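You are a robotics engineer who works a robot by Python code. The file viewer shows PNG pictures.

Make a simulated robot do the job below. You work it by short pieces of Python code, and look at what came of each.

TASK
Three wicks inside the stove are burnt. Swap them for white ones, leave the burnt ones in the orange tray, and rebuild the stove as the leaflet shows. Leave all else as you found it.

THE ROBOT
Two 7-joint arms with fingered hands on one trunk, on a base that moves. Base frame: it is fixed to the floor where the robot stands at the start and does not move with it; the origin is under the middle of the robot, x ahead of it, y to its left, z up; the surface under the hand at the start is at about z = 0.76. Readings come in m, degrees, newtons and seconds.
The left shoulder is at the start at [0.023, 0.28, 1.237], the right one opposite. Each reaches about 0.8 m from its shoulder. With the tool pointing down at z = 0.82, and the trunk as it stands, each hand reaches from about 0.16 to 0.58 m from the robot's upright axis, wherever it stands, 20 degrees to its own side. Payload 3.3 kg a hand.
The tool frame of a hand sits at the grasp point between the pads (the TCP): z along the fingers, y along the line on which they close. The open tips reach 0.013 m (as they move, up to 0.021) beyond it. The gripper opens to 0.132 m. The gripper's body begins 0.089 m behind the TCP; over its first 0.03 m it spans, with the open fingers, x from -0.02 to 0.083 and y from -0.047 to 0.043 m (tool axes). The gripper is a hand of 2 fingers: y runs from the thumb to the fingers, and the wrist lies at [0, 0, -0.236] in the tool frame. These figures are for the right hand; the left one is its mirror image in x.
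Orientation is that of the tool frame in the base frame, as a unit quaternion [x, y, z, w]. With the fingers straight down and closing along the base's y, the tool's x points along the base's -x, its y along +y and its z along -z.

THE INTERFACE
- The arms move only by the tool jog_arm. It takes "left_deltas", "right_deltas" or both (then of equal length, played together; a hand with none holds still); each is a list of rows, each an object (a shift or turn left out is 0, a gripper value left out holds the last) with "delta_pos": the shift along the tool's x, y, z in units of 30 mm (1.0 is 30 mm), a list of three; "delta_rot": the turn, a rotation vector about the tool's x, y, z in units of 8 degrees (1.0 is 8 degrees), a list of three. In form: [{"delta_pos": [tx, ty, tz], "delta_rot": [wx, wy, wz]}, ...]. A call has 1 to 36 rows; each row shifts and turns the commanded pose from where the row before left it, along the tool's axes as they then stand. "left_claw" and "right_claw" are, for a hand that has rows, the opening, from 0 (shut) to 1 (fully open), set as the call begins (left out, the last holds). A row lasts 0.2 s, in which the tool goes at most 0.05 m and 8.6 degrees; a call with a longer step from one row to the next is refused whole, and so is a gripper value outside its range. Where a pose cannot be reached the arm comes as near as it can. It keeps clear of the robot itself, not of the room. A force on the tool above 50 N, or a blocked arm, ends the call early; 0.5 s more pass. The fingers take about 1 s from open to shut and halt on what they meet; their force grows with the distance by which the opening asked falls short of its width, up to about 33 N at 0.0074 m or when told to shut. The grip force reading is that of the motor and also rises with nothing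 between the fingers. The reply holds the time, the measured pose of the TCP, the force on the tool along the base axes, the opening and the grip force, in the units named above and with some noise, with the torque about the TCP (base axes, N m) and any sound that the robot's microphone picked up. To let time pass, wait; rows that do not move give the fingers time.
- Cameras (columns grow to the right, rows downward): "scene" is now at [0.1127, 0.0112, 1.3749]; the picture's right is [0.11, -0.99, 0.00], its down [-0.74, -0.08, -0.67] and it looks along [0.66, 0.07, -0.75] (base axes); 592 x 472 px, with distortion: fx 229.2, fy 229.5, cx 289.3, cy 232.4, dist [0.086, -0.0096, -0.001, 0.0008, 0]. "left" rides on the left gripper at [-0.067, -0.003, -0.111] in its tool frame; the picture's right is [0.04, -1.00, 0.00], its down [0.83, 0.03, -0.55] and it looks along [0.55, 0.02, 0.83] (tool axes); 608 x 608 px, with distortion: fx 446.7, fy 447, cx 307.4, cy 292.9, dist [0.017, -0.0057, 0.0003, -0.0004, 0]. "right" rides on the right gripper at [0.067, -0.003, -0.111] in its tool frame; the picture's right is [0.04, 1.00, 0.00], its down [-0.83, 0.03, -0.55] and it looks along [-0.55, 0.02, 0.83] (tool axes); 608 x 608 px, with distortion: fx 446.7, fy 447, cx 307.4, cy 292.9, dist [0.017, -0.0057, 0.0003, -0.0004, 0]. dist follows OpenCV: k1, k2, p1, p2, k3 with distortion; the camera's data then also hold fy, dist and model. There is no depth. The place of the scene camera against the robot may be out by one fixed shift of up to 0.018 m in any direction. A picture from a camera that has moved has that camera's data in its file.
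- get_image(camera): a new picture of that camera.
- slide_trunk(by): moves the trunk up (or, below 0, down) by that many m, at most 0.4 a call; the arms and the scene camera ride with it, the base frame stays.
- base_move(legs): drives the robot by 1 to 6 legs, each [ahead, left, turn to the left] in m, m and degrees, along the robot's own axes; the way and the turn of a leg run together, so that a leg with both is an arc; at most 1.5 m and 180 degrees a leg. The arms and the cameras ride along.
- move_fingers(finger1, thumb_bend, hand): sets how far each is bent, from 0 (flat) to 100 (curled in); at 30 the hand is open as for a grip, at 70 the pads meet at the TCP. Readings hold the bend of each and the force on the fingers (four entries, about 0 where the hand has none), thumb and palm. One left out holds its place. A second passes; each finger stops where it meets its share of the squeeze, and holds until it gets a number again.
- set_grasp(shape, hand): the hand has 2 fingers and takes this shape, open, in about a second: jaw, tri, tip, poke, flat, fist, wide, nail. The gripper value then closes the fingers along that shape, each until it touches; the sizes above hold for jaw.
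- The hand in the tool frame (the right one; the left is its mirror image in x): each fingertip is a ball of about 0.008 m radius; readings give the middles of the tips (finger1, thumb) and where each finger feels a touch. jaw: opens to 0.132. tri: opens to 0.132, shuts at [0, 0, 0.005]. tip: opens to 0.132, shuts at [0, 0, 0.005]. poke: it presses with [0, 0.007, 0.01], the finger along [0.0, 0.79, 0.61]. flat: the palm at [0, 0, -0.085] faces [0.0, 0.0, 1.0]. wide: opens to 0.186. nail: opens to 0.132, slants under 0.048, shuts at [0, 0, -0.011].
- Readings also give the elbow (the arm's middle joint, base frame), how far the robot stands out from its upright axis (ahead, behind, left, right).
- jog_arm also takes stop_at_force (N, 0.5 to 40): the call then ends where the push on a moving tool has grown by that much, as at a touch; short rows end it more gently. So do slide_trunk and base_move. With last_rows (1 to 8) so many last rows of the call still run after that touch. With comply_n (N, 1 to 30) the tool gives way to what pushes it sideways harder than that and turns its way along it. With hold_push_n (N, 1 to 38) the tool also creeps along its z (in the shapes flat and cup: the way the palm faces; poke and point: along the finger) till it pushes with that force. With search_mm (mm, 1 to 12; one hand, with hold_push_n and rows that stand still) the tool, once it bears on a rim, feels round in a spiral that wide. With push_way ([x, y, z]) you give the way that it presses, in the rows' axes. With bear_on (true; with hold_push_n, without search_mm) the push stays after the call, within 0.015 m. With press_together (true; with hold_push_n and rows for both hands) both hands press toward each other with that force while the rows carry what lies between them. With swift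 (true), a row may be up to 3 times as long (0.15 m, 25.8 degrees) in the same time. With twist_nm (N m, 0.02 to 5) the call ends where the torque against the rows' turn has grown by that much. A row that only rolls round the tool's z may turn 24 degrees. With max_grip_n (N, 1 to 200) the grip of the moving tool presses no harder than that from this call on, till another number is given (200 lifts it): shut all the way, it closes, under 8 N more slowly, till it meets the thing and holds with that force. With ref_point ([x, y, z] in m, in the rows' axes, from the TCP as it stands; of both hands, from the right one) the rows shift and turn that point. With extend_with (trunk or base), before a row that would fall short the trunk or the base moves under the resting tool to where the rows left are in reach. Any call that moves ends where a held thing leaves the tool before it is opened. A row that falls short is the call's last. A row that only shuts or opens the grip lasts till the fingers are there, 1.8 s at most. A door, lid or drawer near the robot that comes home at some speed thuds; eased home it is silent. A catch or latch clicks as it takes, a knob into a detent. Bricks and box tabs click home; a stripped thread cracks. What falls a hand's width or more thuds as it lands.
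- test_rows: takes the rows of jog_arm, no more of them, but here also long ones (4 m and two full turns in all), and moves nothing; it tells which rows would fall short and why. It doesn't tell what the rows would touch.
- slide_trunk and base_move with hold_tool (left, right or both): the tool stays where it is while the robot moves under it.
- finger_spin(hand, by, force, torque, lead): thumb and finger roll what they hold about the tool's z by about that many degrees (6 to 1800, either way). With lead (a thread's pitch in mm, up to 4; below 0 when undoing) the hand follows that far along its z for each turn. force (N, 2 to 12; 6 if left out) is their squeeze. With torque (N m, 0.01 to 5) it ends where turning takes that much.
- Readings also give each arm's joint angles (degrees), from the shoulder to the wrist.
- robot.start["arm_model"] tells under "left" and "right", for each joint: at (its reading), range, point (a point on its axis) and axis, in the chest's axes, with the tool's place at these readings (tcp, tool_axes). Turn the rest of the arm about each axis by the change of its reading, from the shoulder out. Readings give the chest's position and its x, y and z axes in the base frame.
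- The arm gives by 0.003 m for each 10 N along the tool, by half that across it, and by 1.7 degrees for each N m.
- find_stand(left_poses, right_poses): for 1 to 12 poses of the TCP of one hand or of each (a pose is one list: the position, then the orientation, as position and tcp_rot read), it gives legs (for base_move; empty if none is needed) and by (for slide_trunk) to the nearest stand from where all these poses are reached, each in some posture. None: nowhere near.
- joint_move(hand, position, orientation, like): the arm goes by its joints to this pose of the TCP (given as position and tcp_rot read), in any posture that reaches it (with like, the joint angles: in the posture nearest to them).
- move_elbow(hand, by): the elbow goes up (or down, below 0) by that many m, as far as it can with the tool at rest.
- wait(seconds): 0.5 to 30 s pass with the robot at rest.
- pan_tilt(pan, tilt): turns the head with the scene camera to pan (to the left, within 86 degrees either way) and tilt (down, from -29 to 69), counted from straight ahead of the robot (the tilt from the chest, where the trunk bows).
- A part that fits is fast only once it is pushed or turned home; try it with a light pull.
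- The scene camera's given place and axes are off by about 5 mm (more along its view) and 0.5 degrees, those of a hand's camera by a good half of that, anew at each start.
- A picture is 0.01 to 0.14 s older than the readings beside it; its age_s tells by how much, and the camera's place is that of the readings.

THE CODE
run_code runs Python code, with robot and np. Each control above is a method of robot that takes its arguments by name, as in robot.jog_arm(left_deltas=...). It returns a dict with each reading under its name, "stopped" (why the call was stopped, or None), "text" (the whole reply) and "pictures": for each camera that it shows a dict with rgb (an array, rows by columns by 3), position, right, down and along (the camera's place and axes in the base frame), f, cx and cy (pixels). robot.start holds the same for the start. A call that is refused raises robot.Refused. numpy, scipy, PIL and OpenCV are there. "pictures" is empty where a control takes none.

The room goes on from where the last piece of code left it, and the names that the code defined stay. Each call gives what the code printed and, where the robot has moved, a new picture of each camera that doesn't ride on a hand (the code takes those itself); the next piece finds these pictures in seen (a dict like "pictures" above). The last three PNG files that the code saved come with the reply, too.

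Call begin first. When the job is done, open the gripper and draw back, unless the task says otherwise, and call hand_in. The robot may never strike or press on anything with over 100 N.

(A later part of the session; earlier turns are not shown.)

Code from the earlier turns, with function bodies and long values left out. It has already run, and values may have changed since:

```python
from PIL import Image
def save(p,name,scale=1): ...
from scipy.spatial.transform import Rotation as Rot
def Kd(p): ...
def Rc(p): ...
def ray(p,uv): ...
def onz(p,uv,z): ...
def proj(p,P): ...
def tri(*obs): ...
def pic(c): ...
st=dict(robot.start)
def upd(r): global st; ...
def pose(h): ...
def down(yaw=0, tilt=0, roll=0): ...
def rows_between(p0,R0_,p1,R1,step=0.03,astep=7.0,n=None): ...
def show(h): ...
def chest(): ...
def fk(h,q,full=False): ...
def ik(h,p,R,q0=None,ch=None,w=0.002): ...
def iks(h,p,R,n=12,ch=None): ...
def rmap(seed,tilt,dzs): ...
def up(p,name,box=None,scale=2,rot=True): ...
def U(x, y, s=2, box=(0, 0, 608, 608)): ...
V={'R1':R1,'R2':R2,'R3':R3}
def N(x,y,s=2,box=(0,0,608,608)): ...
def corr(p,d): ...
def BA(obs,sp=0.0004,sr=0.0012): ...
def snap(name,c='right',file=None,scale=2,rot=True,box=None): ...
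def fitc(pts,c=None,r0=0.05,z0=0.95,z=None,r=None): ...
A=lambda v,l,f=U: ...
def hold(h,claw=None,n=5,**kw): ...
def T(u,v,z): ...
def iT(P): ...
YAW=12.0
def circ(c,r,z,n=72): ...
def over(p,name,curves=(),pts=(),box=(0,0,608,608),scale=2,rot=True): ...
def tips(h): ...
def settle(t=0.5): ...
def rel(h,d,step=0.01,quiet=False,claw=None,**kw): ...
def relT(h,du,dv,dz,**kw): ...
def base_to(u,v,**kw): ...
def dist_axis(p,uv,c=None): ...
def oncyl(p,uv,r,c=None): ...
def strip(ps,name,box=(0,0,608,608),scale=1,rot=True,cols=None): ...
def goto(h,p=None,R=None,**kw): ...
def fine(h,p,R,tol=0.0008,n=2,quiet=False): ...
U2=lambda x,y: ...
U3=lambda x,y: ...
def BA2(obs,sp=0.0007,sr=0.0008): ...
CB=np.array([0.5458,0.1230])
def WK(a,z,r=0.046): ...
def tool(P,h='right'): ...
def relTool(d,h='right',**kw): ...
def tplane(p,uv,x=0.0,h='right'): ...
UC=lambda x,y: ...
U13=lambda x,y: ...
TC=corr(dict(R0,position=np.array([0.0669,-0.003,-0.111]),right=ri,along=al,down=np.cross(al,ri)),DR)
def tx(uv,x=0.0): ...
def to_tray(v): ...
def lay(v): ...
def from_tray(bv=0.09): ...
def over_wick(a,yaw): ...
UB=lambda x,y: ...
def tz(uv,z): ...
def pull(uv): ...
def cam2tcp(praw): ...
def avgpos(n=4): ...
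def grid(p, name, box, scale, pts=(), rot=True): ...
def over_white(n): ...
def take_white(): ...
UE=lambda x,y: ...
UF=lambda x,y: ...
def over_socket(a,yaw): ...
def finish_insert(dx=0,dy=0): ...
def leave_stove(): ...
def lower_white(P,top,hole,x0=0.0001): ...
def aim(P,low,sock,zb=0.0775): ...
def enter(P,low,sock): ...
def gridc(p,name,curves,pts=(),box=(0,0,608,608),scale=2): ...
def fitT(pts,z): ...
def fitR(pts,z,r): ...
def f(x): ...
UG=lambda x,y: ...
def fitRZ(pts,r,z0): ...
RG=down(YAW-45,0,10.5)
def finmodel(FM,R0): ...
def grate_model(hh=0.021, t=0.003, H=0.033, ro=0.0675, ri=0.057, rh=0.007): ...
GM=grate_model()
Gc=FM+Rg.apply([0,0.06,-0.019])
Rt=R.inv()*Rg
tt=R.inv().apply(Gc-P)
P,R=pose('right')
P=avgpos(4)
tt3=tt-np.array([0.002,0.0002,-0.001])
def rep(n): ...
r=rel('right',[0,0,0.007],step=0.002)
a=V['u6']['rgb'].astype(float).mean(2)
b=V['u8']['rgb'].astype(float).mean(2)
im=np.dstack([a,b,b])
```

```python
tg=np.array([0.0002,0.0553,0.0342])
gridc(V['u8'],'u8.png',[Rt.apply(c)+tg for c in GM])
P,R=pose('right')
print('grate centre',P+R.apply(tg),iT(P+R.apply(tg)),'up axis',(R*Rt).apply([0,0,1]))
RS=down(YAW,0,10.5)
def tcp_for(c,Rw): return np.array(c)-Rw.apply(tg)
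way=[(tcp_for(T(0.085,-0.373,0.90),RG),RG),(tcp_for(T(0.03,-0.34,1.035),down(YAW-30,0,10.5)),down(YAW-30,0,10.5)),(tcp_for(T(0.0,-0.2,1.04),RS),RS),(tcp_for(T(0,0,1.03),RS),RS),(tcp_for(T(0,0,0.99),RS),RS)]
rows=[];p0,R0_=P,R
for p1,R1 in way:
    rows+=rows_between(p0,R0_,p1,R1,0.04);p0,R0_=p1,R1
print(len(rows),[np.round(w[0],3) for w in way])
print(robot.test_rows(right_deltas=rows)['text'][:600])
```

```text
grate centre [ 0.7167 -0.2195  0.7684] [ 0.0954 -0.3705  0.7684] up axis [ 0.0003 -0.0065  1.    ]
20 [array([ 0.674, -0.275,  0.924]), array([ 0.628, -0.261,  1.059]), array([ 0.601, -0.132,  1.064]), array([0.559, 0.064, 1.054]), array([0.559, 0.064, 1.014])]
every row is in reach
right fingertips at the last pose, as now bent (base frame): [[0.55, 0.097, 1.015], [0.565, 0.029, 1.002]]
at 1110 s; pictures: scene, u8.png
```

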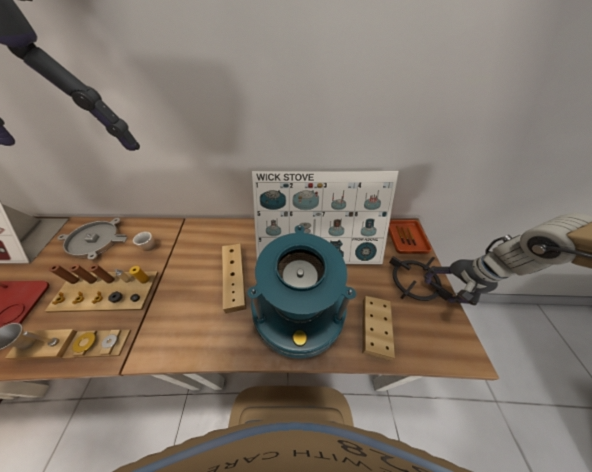

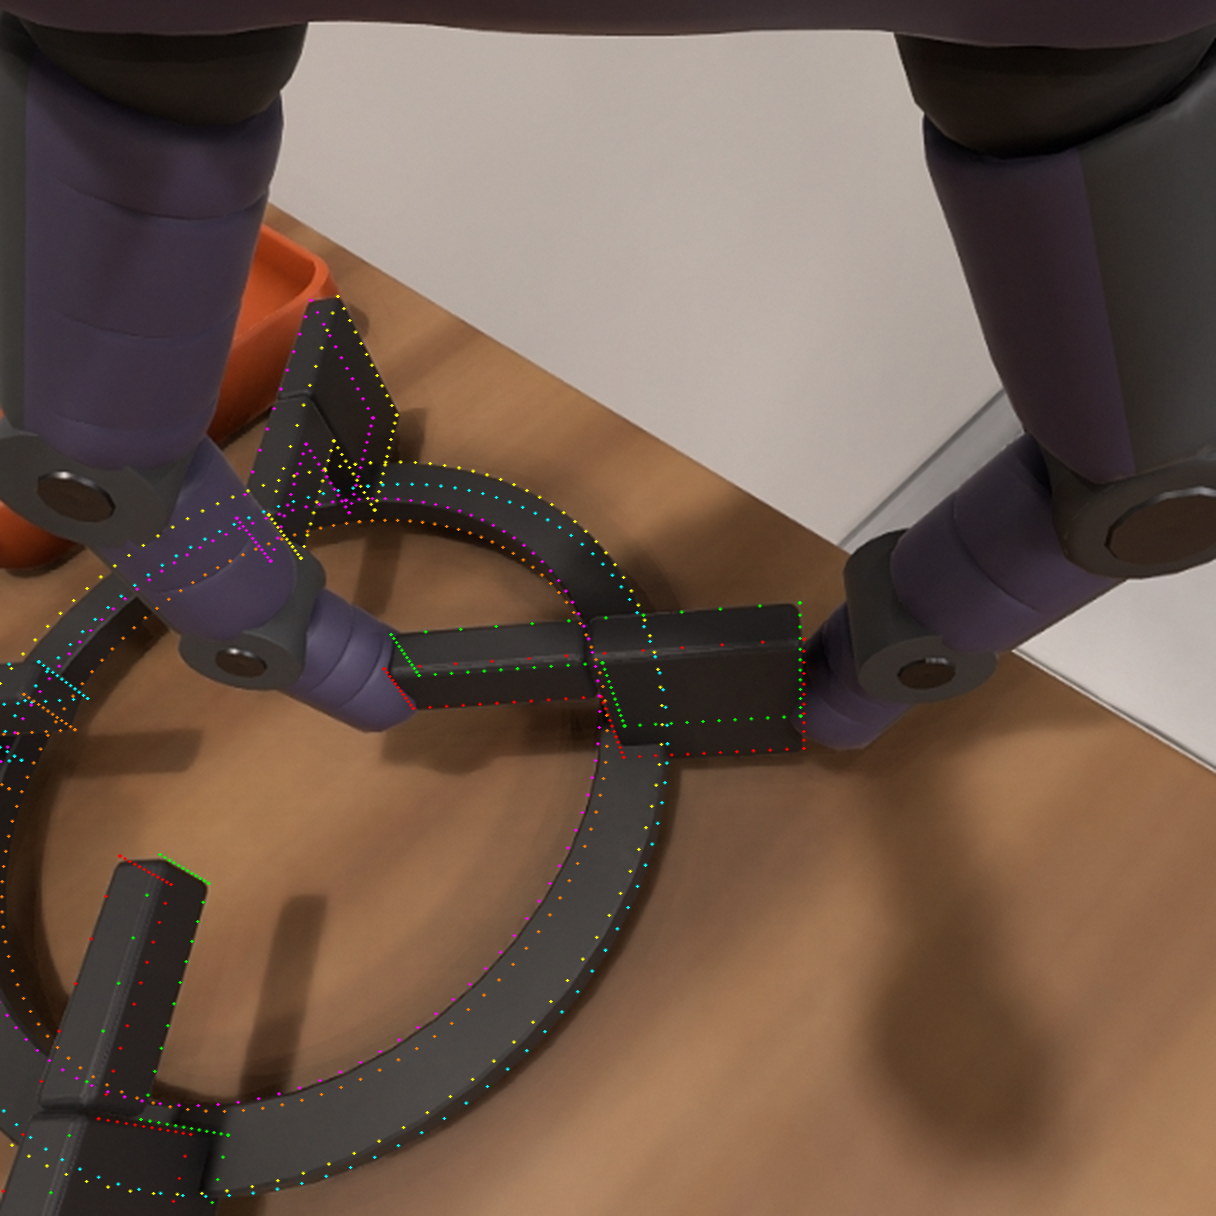

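```python
from scipy.interpolate import PchipInterpolator
from scipy.spatial.transform import Slerp
def smooth(way,n,h='right',**kw):
    p0,R0_=pose(h)
    ps=np.array([p0]+[w[0] for w in way]);Rs=Rot.concatenate([R0_]+[w[1] for w in way])
    s=np.r_[0,np.cumsum(np.linalg.norm(np.diff(ps,axis=0),axis=1))];s/=s[-1]
    f=PchipInterpolator(s,ps);sl=Slerp(s,Rs)
    t=np.linspace(0,1,n+1);e=np.clip(0.5-0.5*np.cos(np.pi*t),0,1)
    rows=[]
    for a,b in zip(e[:-1],e[1:]):
        rows+=rows_between(f(a),sl(a),f(b),sl(b),n=1)
    r=upd(robot.jog_arm(**{h+'_deltas':rows},**kw));show(h);print(r['stopped']);return r
def dif(a,b,file='d.png'):
    a=V[a]['rgb'].astype(float).mean(2);b=V[b]['rgb'].astype(float).mean(2)
    Image.fromarray(np.clip(np.dstack([a,b,b])*1.4,0,255).astype('uint8')).resize((1216,1216),Image.LANCZOS).rotate(180).save(file)
r=smooth(way[:2],30)
rep('v0')
gridc(V['v0'],'v0.png',[Rt.apply(c)+tg for c in GM])
```

```text
right p [ 0.6284 -0.262   1.0582] z [ 0.058  0.176 -0.983] y [0.3   0.936 0.186] F [0.0, -0.5, -4.0] T [-0.22, 0.08, 0.0] w 0.0542 gf 21.8 J [127.8, 63.9, -122.4, 103.5, -77.7, 19.5, 68.2]
None
v0 t None w 0.0542 F [0.0, -0.5, -4.0] T [-0.22, 0.08, 0.0] touch [[0.0001, 0.0307, 0.0043], [0.0001, -0.0305, 0.0065]] tips [[-0.0002, 0.0344, 0.0053], [0.0, -0.0361, 0.0047]]
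at 1117 s; pictures: scene, v0.png
```

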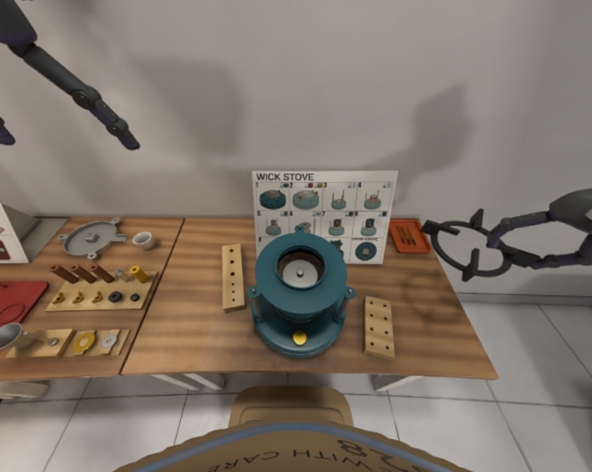

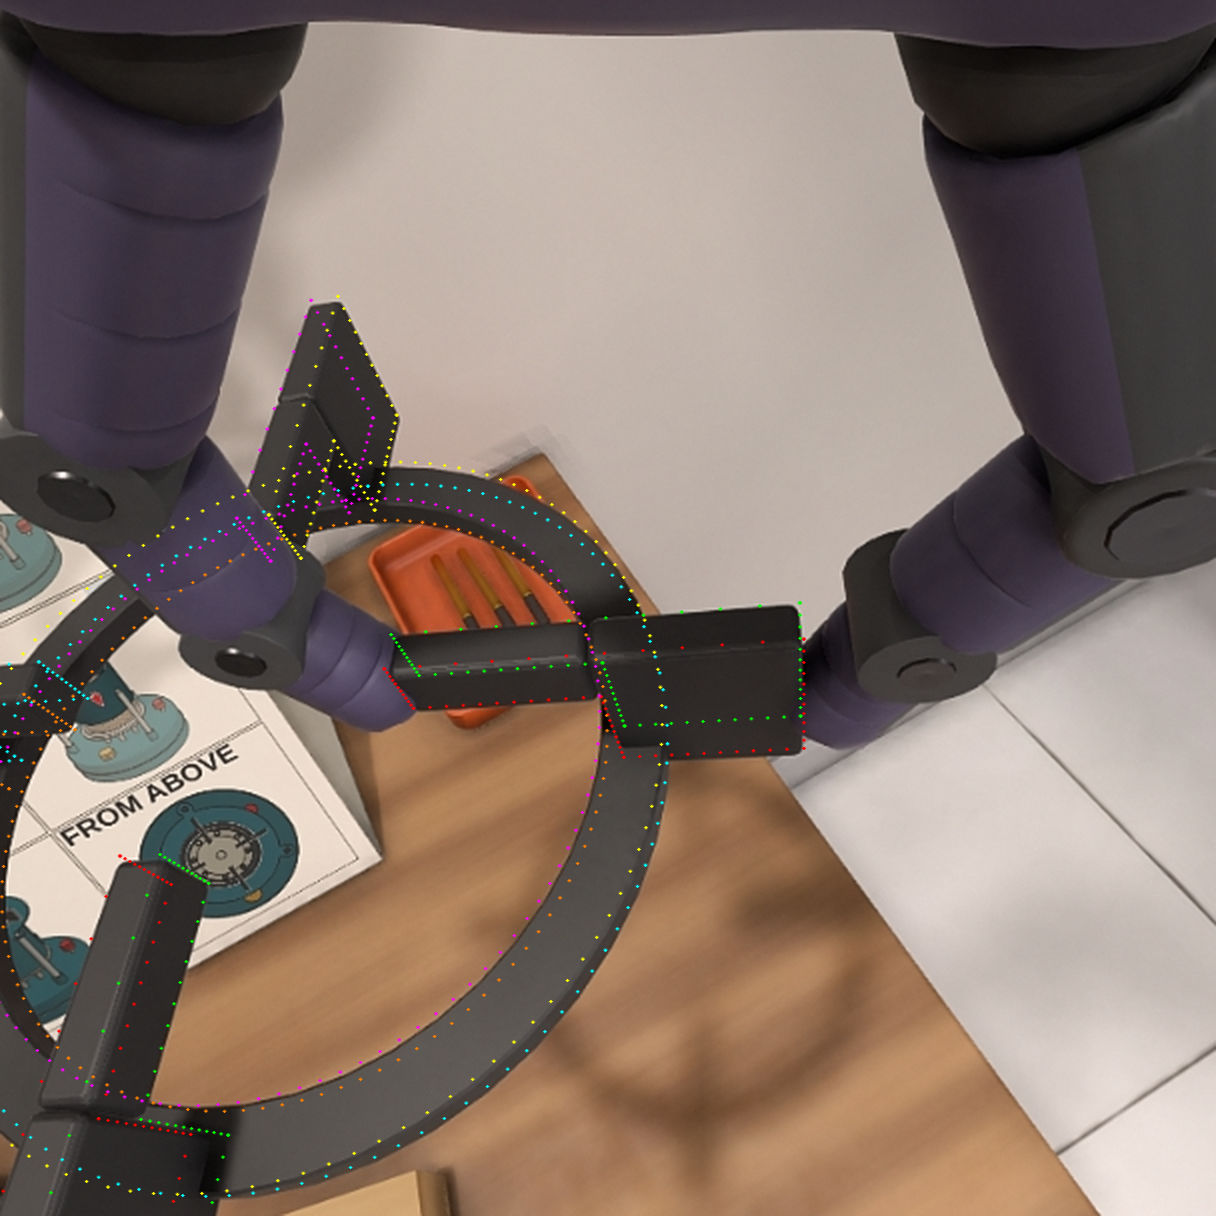

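```python
r=smooth(way[2:4],30)
settle(0.5)
rep('v1')
P,R=pose('right')
gridc(V['v1'],'v1.png',[Rt.apply(c)+tg for c in GM[8:]]+[R.inv().apply(circ(T(0,0,0)[:2],0.055,1.007)-P)])
up(V['v1'],'v1b.png')
```

```text
right p [0.5586 0.064  1.0525] z [-0.037  0.178 -0.983] y [-0.206  0.961  0.182] F [-0.1, 0.7, -4.6] T [-0.28, -0.06, 0.01] w 0.0542 gf 22.1 J [113.4, 13.9, -105.5, 100.9, -65.0, 20.1, 90.2]
None
v1 t None w 0.0542 F [-0.4, -0.1, -4.4] T [-0.24, -0.05, -0.02] touch [[-0.0001, 0.0309, 0.0038], [-0.0002, -0.0312, 0.006]] tips [[-0.0002, 0.0344, 0.0053], [0.0, -0.0361, 0.0047]]
at 1124 s; pictures: scene, v1.png, v1b.png
```

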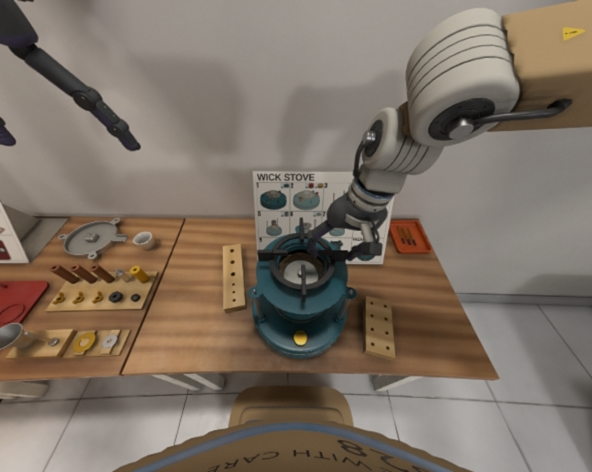

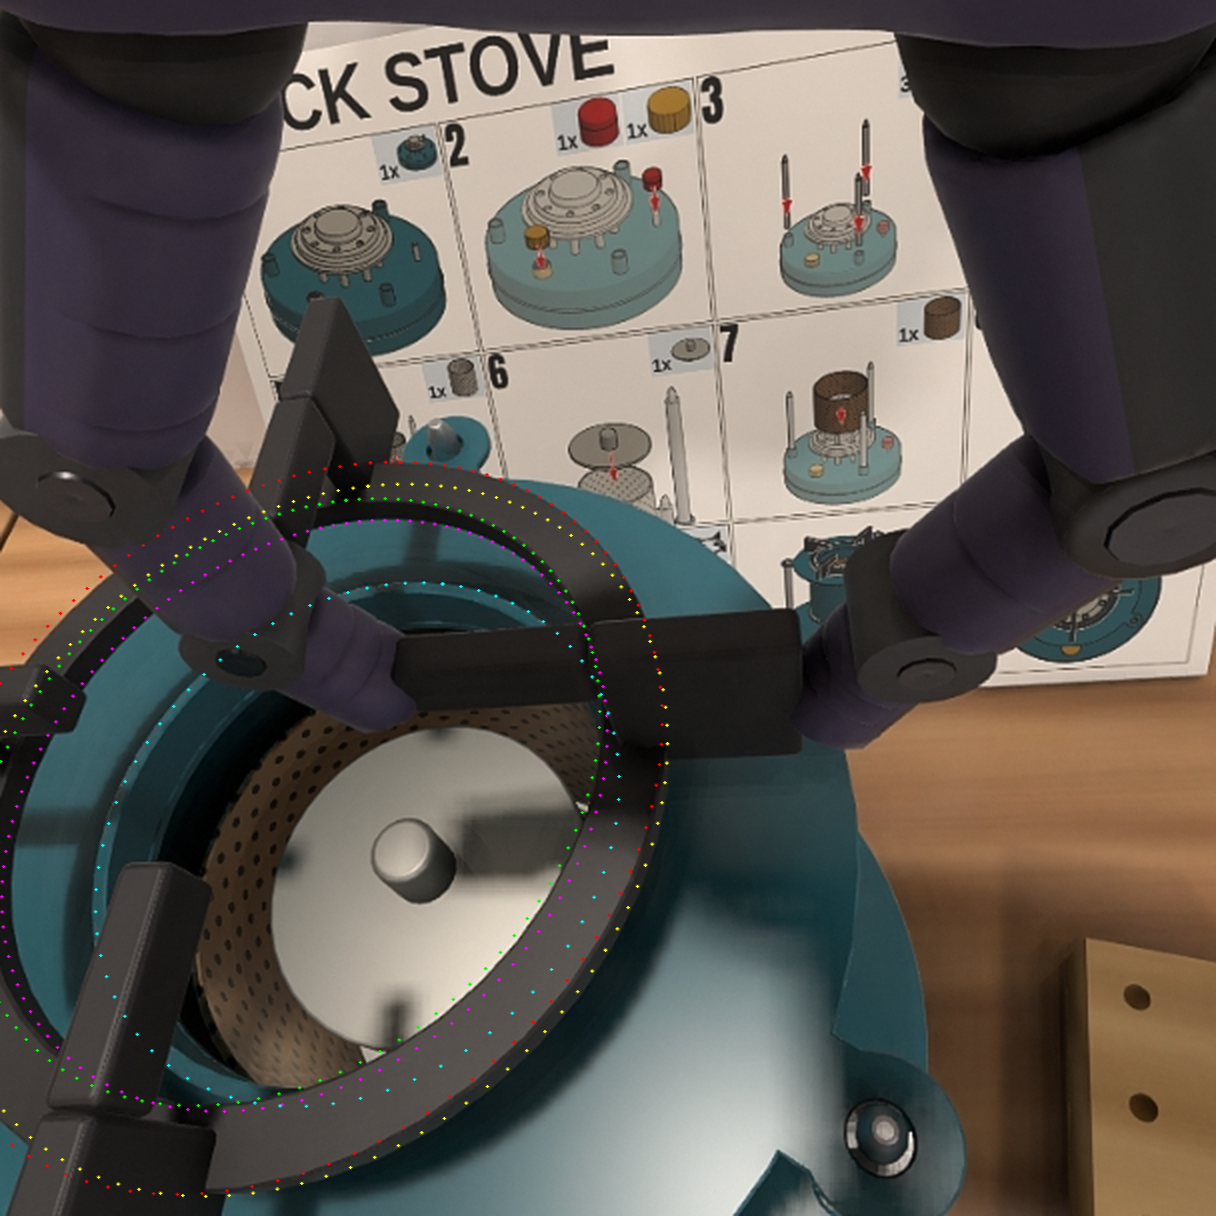

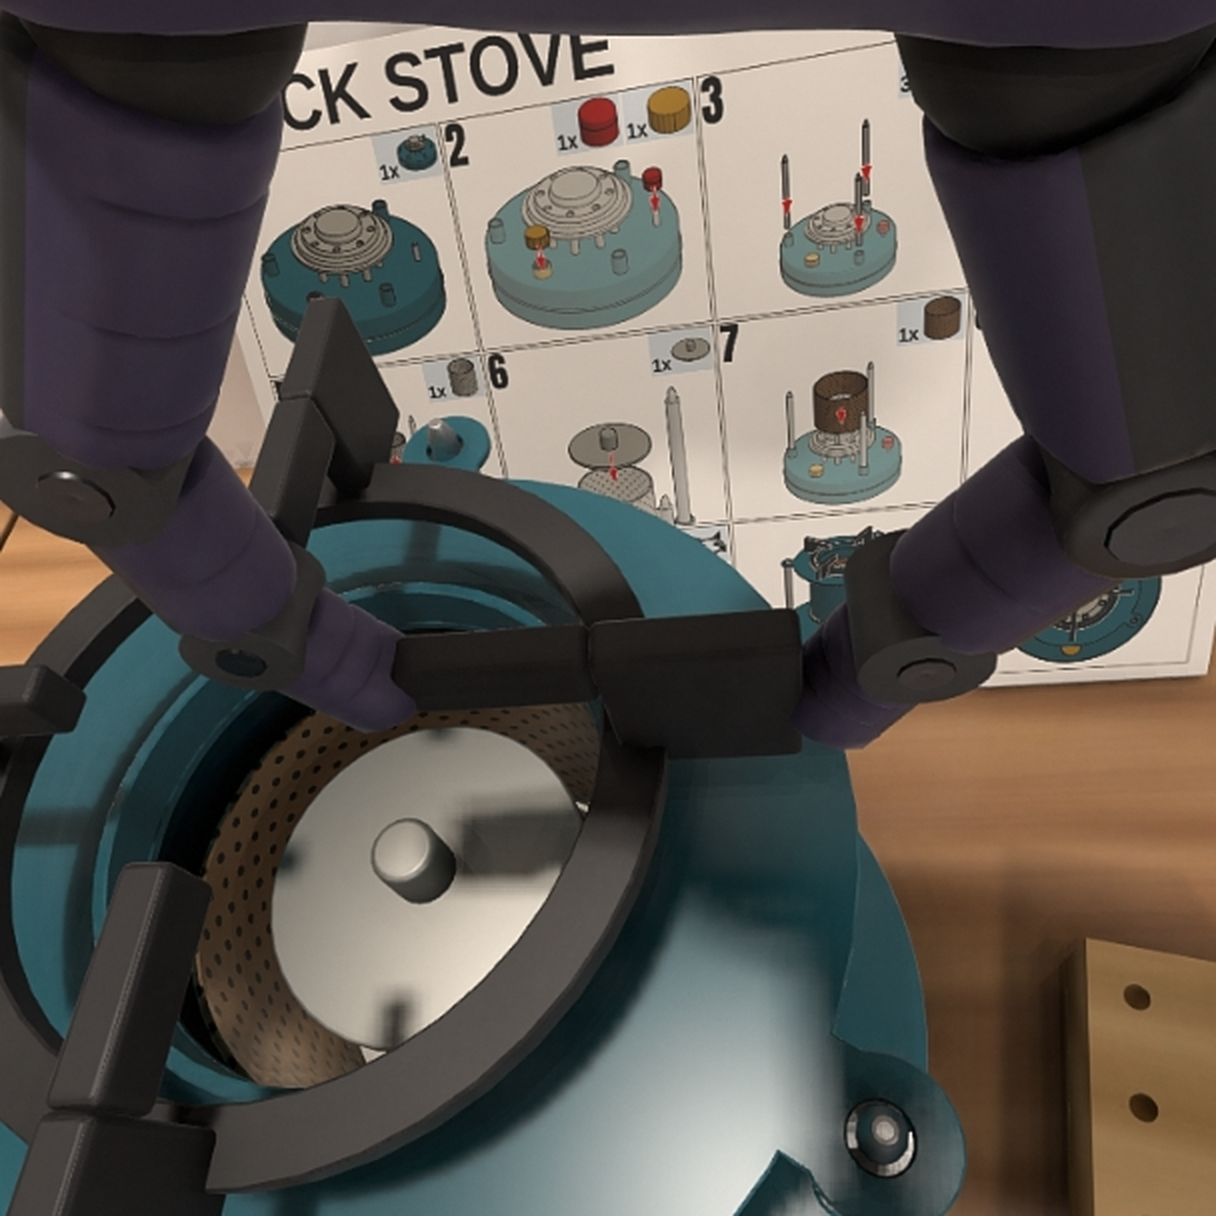

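```python
r=rel('right',[0,0,-0.0165],step=0.003,stop_at_force=3);print(r['stopped'])
P=avgpos(3);R=pose('right')[1]
rep('v2')
print('grate c',iT(P+R.apply(tg)))
def bright(p,g=0.65): return dict(p,rgb=(255*(p['rgb']/255.)**g).astype('uint8'))
gridc(bright(V['v2']),'v2.png',[Rt.apply(c)+tg for c in (GM[9],GM[11])]+[R.inv().apply(circ(T(0,0,0)[:2],0.055,zz)-P) for zz in (1.007,0.995)],box=(258,18,608,388),scale=3.4)
up(bright(V['v2']),'v2b.png',(258,18,608,388),3.4)
```

```text
right p [0.5576 0.0643 1.0364] z [-0.039  0.176 -0.984] y [-0.206  0.962  0.18 ] F [-0.6, 0.2, -4.4] T [-0.27, -0.05, 0.02] w 0.0542 gf 22.4 J [111.3, 13.8, -106.3, 100.9, -64.1, 17.9, 89.9]
None
avg [0.5581 0.0646 1.0366] sd mm [0.23 0.42 0.05]
v2 t None w 0.0542 F [0.5, 0.1, -4.5] T [-0.26, -0.07, 0.03] touch [[0.0004, 0.0295, 0.0037], [0.0001, -0.0313, 0.0068]] tips [[-0.0002, 0.0344, 0.0053], [0.0, -0.0361, 0.0047]]
grate c [-0.001   0.0009  1.0129]
at 1127 s; pictures: scene, v2.png, v2b.png
```

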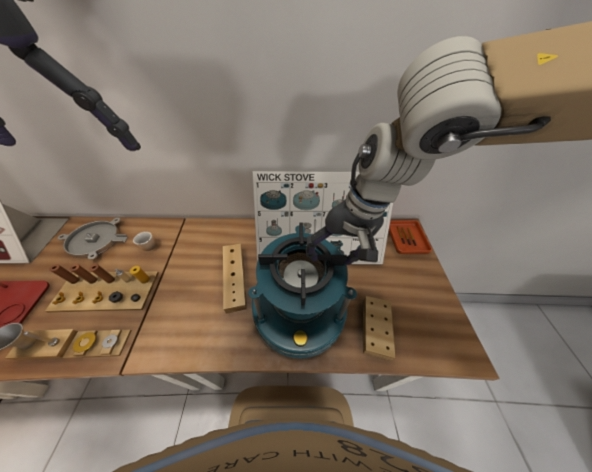

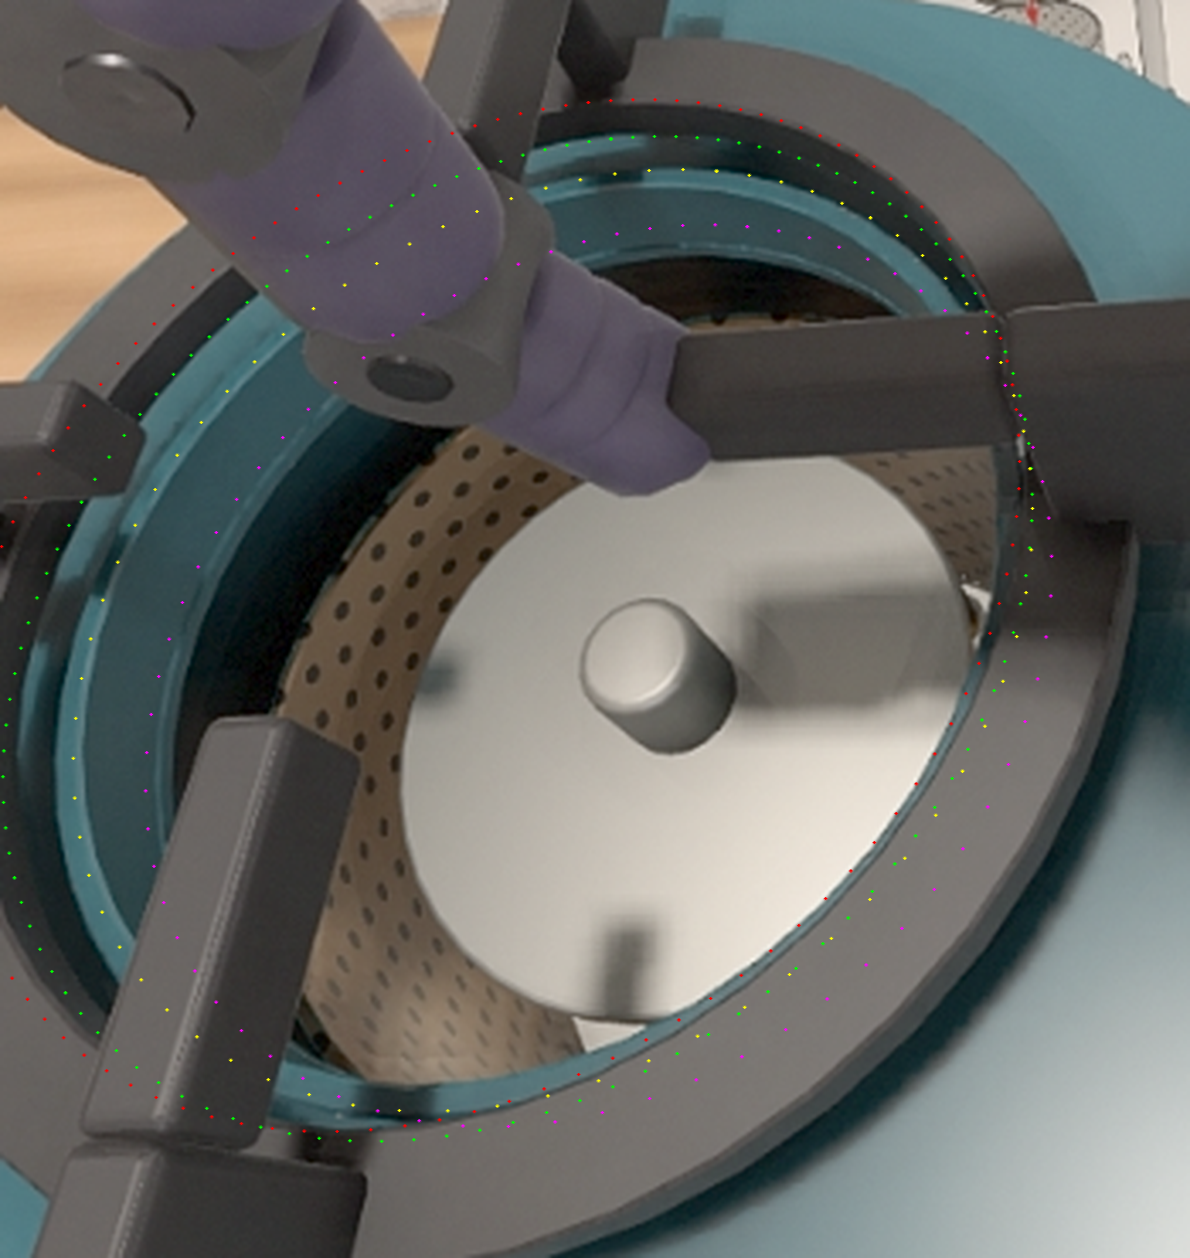

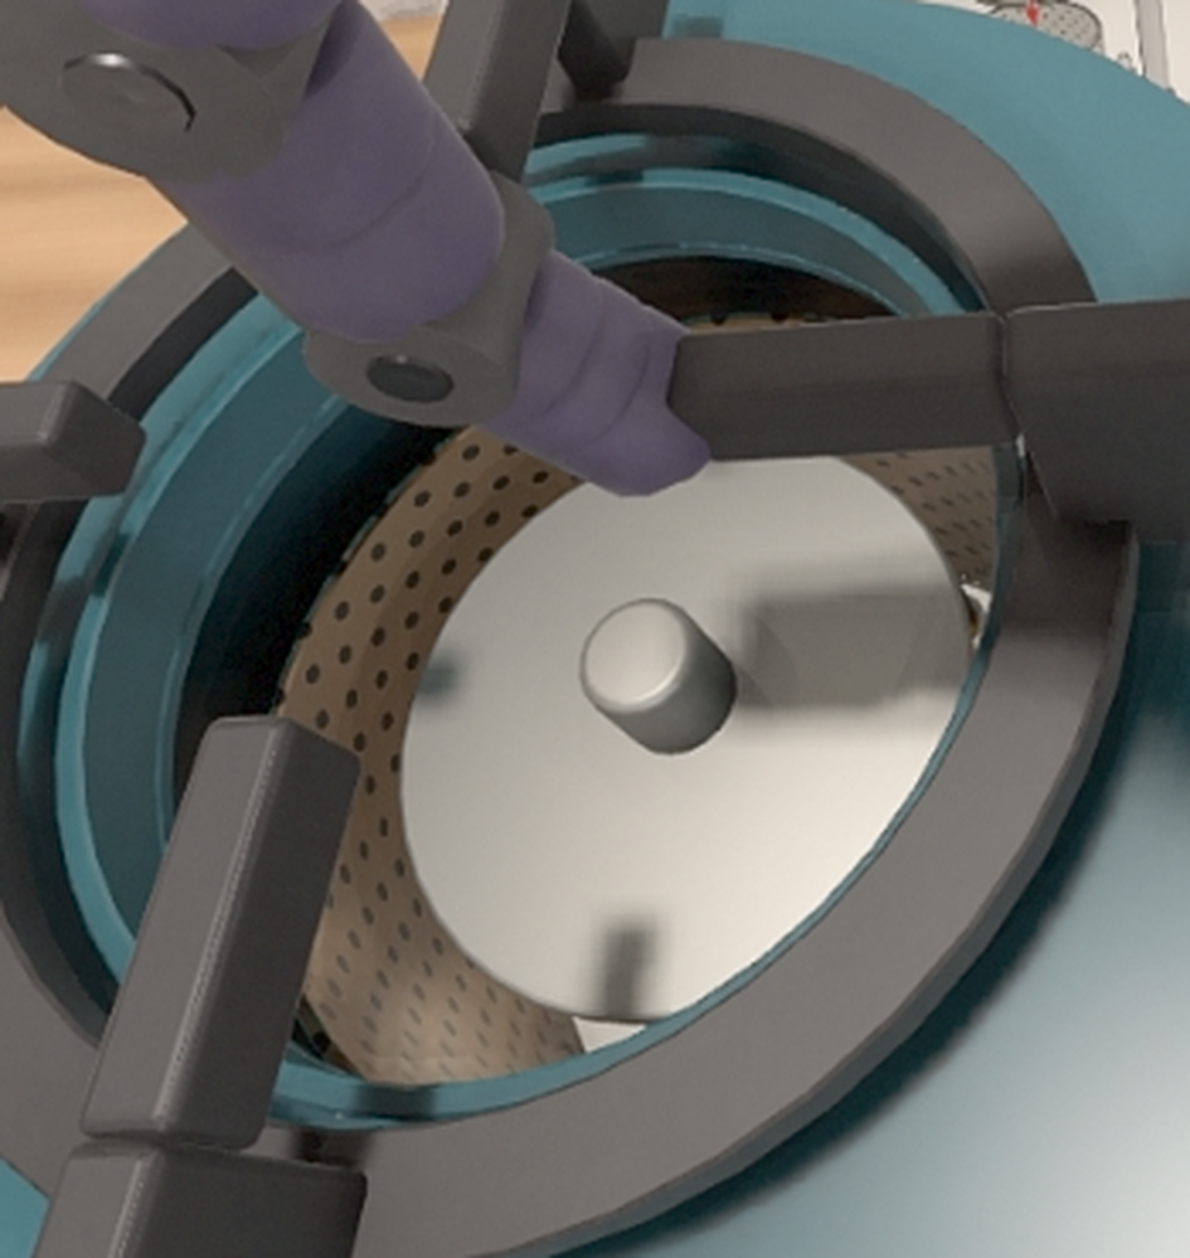

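```python
from scipy.optimize import least_squares
bx=(258,18,608,388)
def fitcirc(pts,r=None,z=None,free=()):
    rays=[ray(TC,U(x,y,3.4,bx)) for x,y in pts]
    o=R.apply(rays[0][0])+P; vs=R.apply(np.array([q[1] for q in rays]))
    def res(q):
        rr=q[2] if 'r' in free else r; zz=q[3] if 'z' in free else z
        X=o+vs*((zz-o[2])/vs[:,2])[:,None]
        return np.r_[np.hypot(X[:,0]-q[0],X[:,1]-q[1])-rr,1e-4*(q[2]-r),1e-4*(q[3]-z)]
    s=least_squares(res,[CB[0],CB[1],r,z]);q=s.x
    return np.round(iT([q[0],q[1],q[3]]),4),round(q[2],4),round(float(np.std(s.fun[:-2]))*1000,2)
co=[(535,182),(620,170),(700,167),(780,179),(860,208),(920,250),(965,305),(230,375),(160,465),(105,565),(65,690),(57,790),(68,880),(110,965),(275,1103),(360,1122)]
ci=[(540,200),(700,187),(780,199),(860,232),(930,295),(250,375),(170,475),(120,575),(86,700),(84,790),(100,880),(135,942),(285,1060),(360,1082),(430,1083),(520,1070)]
rt=[(545,112),(660,103),(760,116),(850,158),(920,215),(975,290),(980,680),(930,775),(850,880),(760,972),(660,1040),(560,1092),(460,1122),(380,1130),(110,400),(170,330),(230,268),(20,960),(100,1045)]
rb=[(535,148),(640,133),(720,138),(800,160),(880,205),(950,268),(255,297),(190,362),(140,425),(70,510),(35,610),(20,720),(25,830),(55,930),(110,1005)]
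for zz in (1.004,1.007,1.01):
    print(zz,fitcirc(co,0.055,zz,'r'),fitcirc(ci,0.053,zz,'r'))
print('ring top',fitcirc(rt,0.057,1.0199,'r'),'bottom',fitcirc(rb,0.057,1.0129,'r'))
```

```text
1.004 (array([0.0012, 0.0026, 1.004 ]), np.float64(0.0571), 0.25) (array([0.0015, 0.0029, 1.004 ]), np.float64(0.054), 0.23)
1.007 (array([-0.0003,  0.0008,  1.007 ]), np.float64(0.0559), 0.24) (array([0.    , 0.0011, 1.007 ]), np.float64(0.0529), 0.22)
1.01 (array([-0.0017, -0.001 ,  1.01  ]), np.float64(0.0548), 0.24) (array([-0.0014, -0.0007,  1.01  ]), np.float64(0.0518), 0.22)
ring top (array([-0.0017, -0.0005,  1.0199]), np.float64(0.0561), 0.42) bottom (array([0.0002, 0.0013, 1.0129]), np.float64(0.0558), 0.55)
at 1127 s; pictures: none, as the robot has not moved
```

```python
r=rel('right',[0,0,-0.010],step=0.0012,stop_at_force=2.5);print(r['stopped'])
settle(0.5);P,R=pose('right')
rep('v3')
print('grate c',iT(P+R.apply(tg)))
up(bright(V['v3']),'v3b.png',(258,18,608,388),3.4)
```

```text
right p [0.5589 0.0635 1.0257] z [-0.039  0.176 -0.984] y [-0.206  0.962  0.18 ] F [0.2, -0.6, -4.9] T [-0.28, -0.04, 0.05] w 0.0542 gf 22.3 J [111.2, 13.3, -108.6, 101.1, -61.8, 17.3, 90.3]
None
v3 t None w 0.0542 F [0.8, -0.5, -4.7] T [-0.25, -0.04, 0.0] touch [[-0.0005, 0.0308, 0.004], [0.0006, -0.0311, 0.0065]] tips [[-0.0002, 0.0344, 0.0053], [0.0, -0.0361, 0.0047]]
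grate c [-0.0005 -0.0002  1.0022]
at 1129 s; pictures: scene, v3b.png
```

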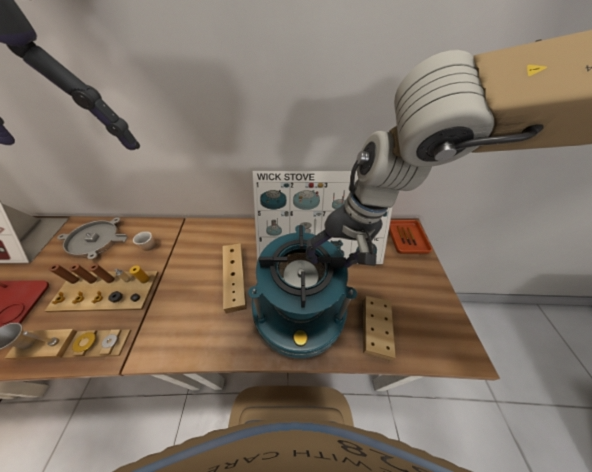

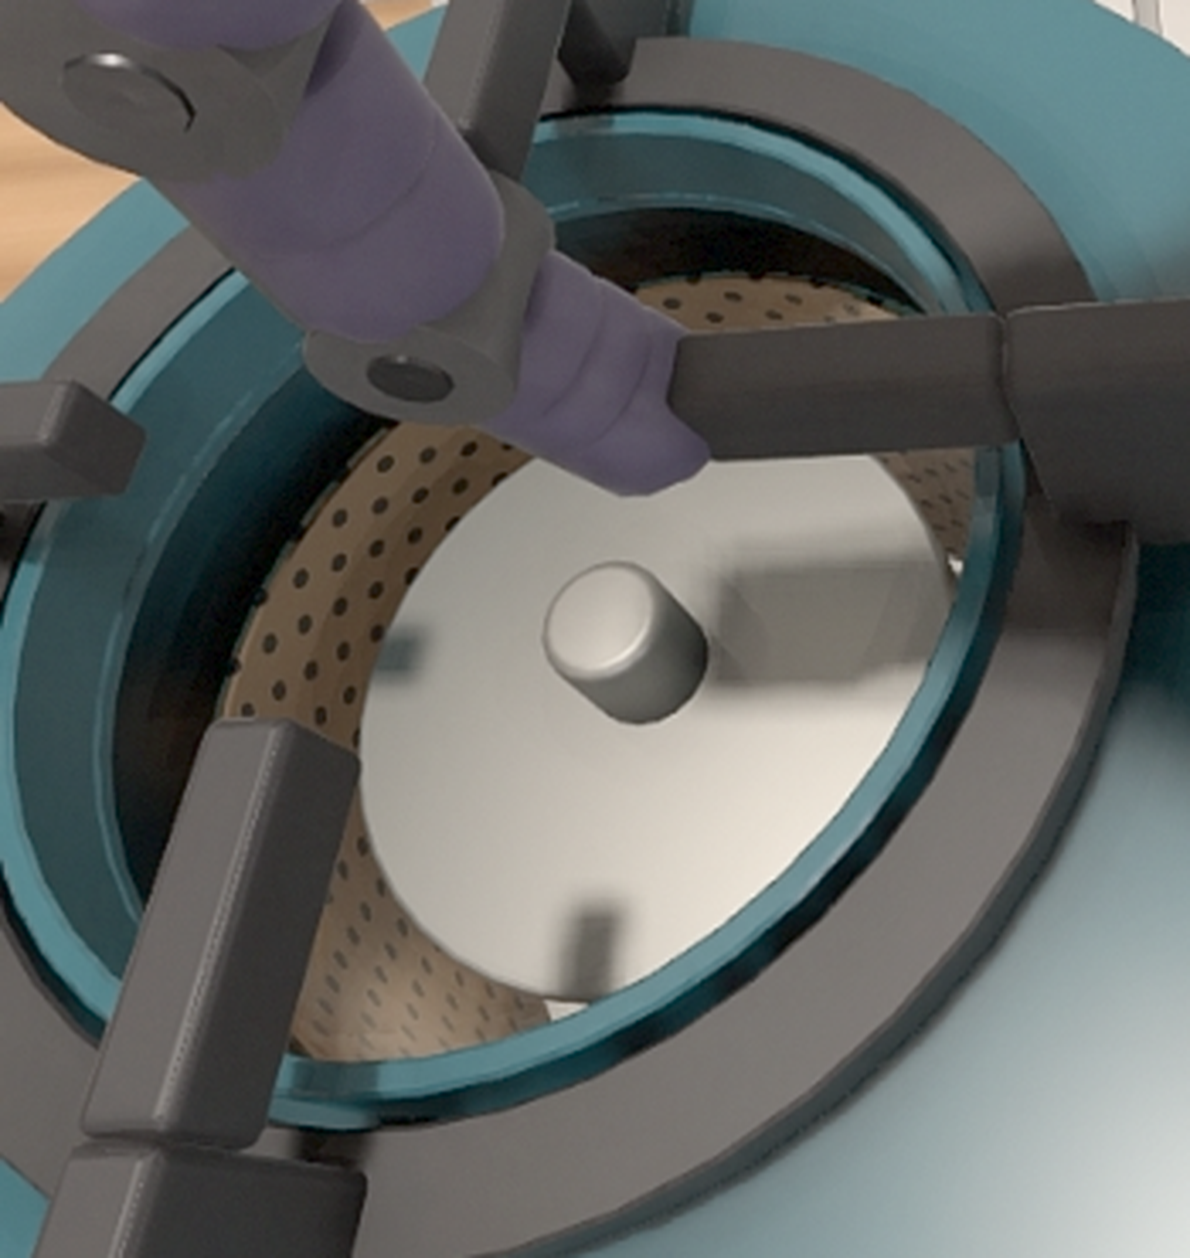

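```python
r=rel('right',[0,0,-0.011],step=0.0008,stop_at_force=3.5);print(r['stopped'])
settle(0.8);P,R=pose('right')
rep('v4');print(st.get('right_mean force'))
print('grate c',iT(P+R.apply(tg)))
up(bright(V['v4']),'v4b.png')
```

```text
STOPPED: stopped in row 10 (right hand): the force on the tool changed by as much as was asked; the commanded pose now lies on the row's line, as far along as the tool got
right p [0.5594 0.0642 1.0207] z [-0.039  0.176 -0.984] y [-0.206  0.962  0.18 ] F [-0.4, -0.6, -3.0] T [-0.29, -0.02, 0.02] w 0.0542 gf 21.9 J [110.6, 13.3, -108.8, 101.0, -61.6, 16.6, 90.1]
stopped in row 10 (right hand): the force on the tool changed by as much as was asked; the commanded pose now lies on the row's line, as far along as the tool got
v4 t None w 0.0542 F [-0.8, -0.2, -4.2] T [-0.32, -0.05, -0.02] touch [[0.0001, 0.0299, 0.0041], [0.0002, -0.0307, 0.0057]] tips [[-0.0002, 0.0344, 0.0053], [0.0, -0.0361, 0.0047]]
[0.32, -0.39, -3.77]
grate c [0.0002 0.0002 0.9971]
at 1133 s; pictures: scene, v4b.png
```

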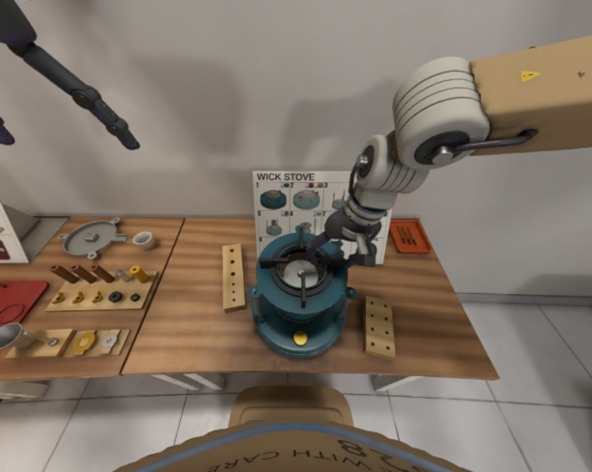

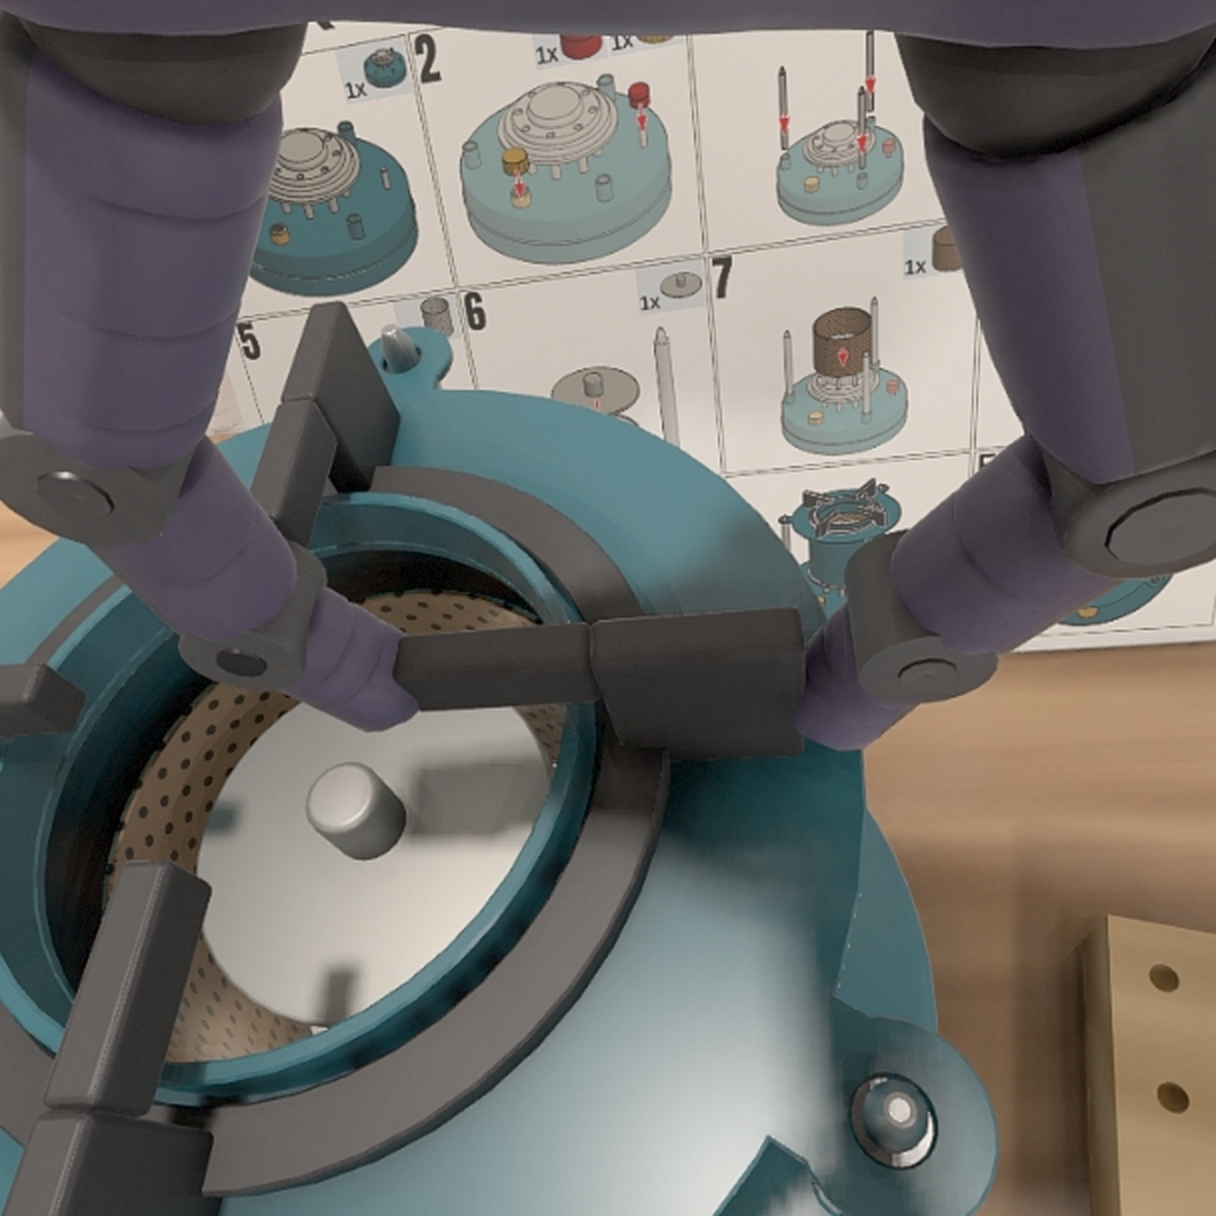

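```python
r=rel('right',[0,0,-0.0012],step=0.0004);settle(0.5);print(st['right_mean force'],st['right_ft_torque'])
hold('right',0.3,3,max_grip_n=6);show('right')
hold('right',0.56,6);show('right');print(st['right_finger forces'])
snap('v5')
r=rel('right',[0,0,0.045],step=0.006,stop_at_force=3);print(r['stopped'])
settle(0.5)
snap('v6')
up(bright(V['v5']),'v5b.png');up(bright(V['v6']),'v6b.png')
```

```text
right p [0.5591 0.0644 1.0204] z [-0.037  0.178 -0.983] y [-0.206  0.961  0.182] F [-0.7, 0.0, 1.0] T [-0.27, -0.08, 0.0] w 0.0542 gf 22.1 J [110.5, 13.3, -108.8, 101.1, -61.6, 16.5, 90.1]
[-0.52, 0.55, -0.32] [-0.28, -0.04, 0.04]
right p [0.5592 0.0639 1.0204] z [-0.039  0.178 -0.983] y [-0.206  0.961  0.182] F [-0.5, 0.3, 0.3] T [-0.19, -0.02, -0.03] w 0.0556 gf 6.3 J [110.5, 13.5, -108.8, 101.1, -61.5, 16.5, 90.0]
right p [0.5589 0.0639 1.0208] z [-0.043  0.18  -0.983] y [-0.206  0.961  0.185] F [-0.9, 0.1, -0.6] T [0.01, -0.01, -0.01] w 0.0741 gf 0.2 J [110.5, 13.5, -108.7, 101.1, -61.6, 16.6, 90.0]
[0.0, 0.0, 0.1, 0.0, 0.0, 0.1]
right p [0.5584 0.0634 1.0637] z [-0.042  0.172 -0.984] y [-0.206  0.962  0.177] F [0.1, 0.9, -0.2] T [0.01, 0.04, 0.02] w 0.0741 gf 0.1 J [115.6, 13.5, -105.5, 100.2, -65.4, 22.6, 90.2]
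None
at 1140 s; pictures: scene, v5b.png, v6b.png
```

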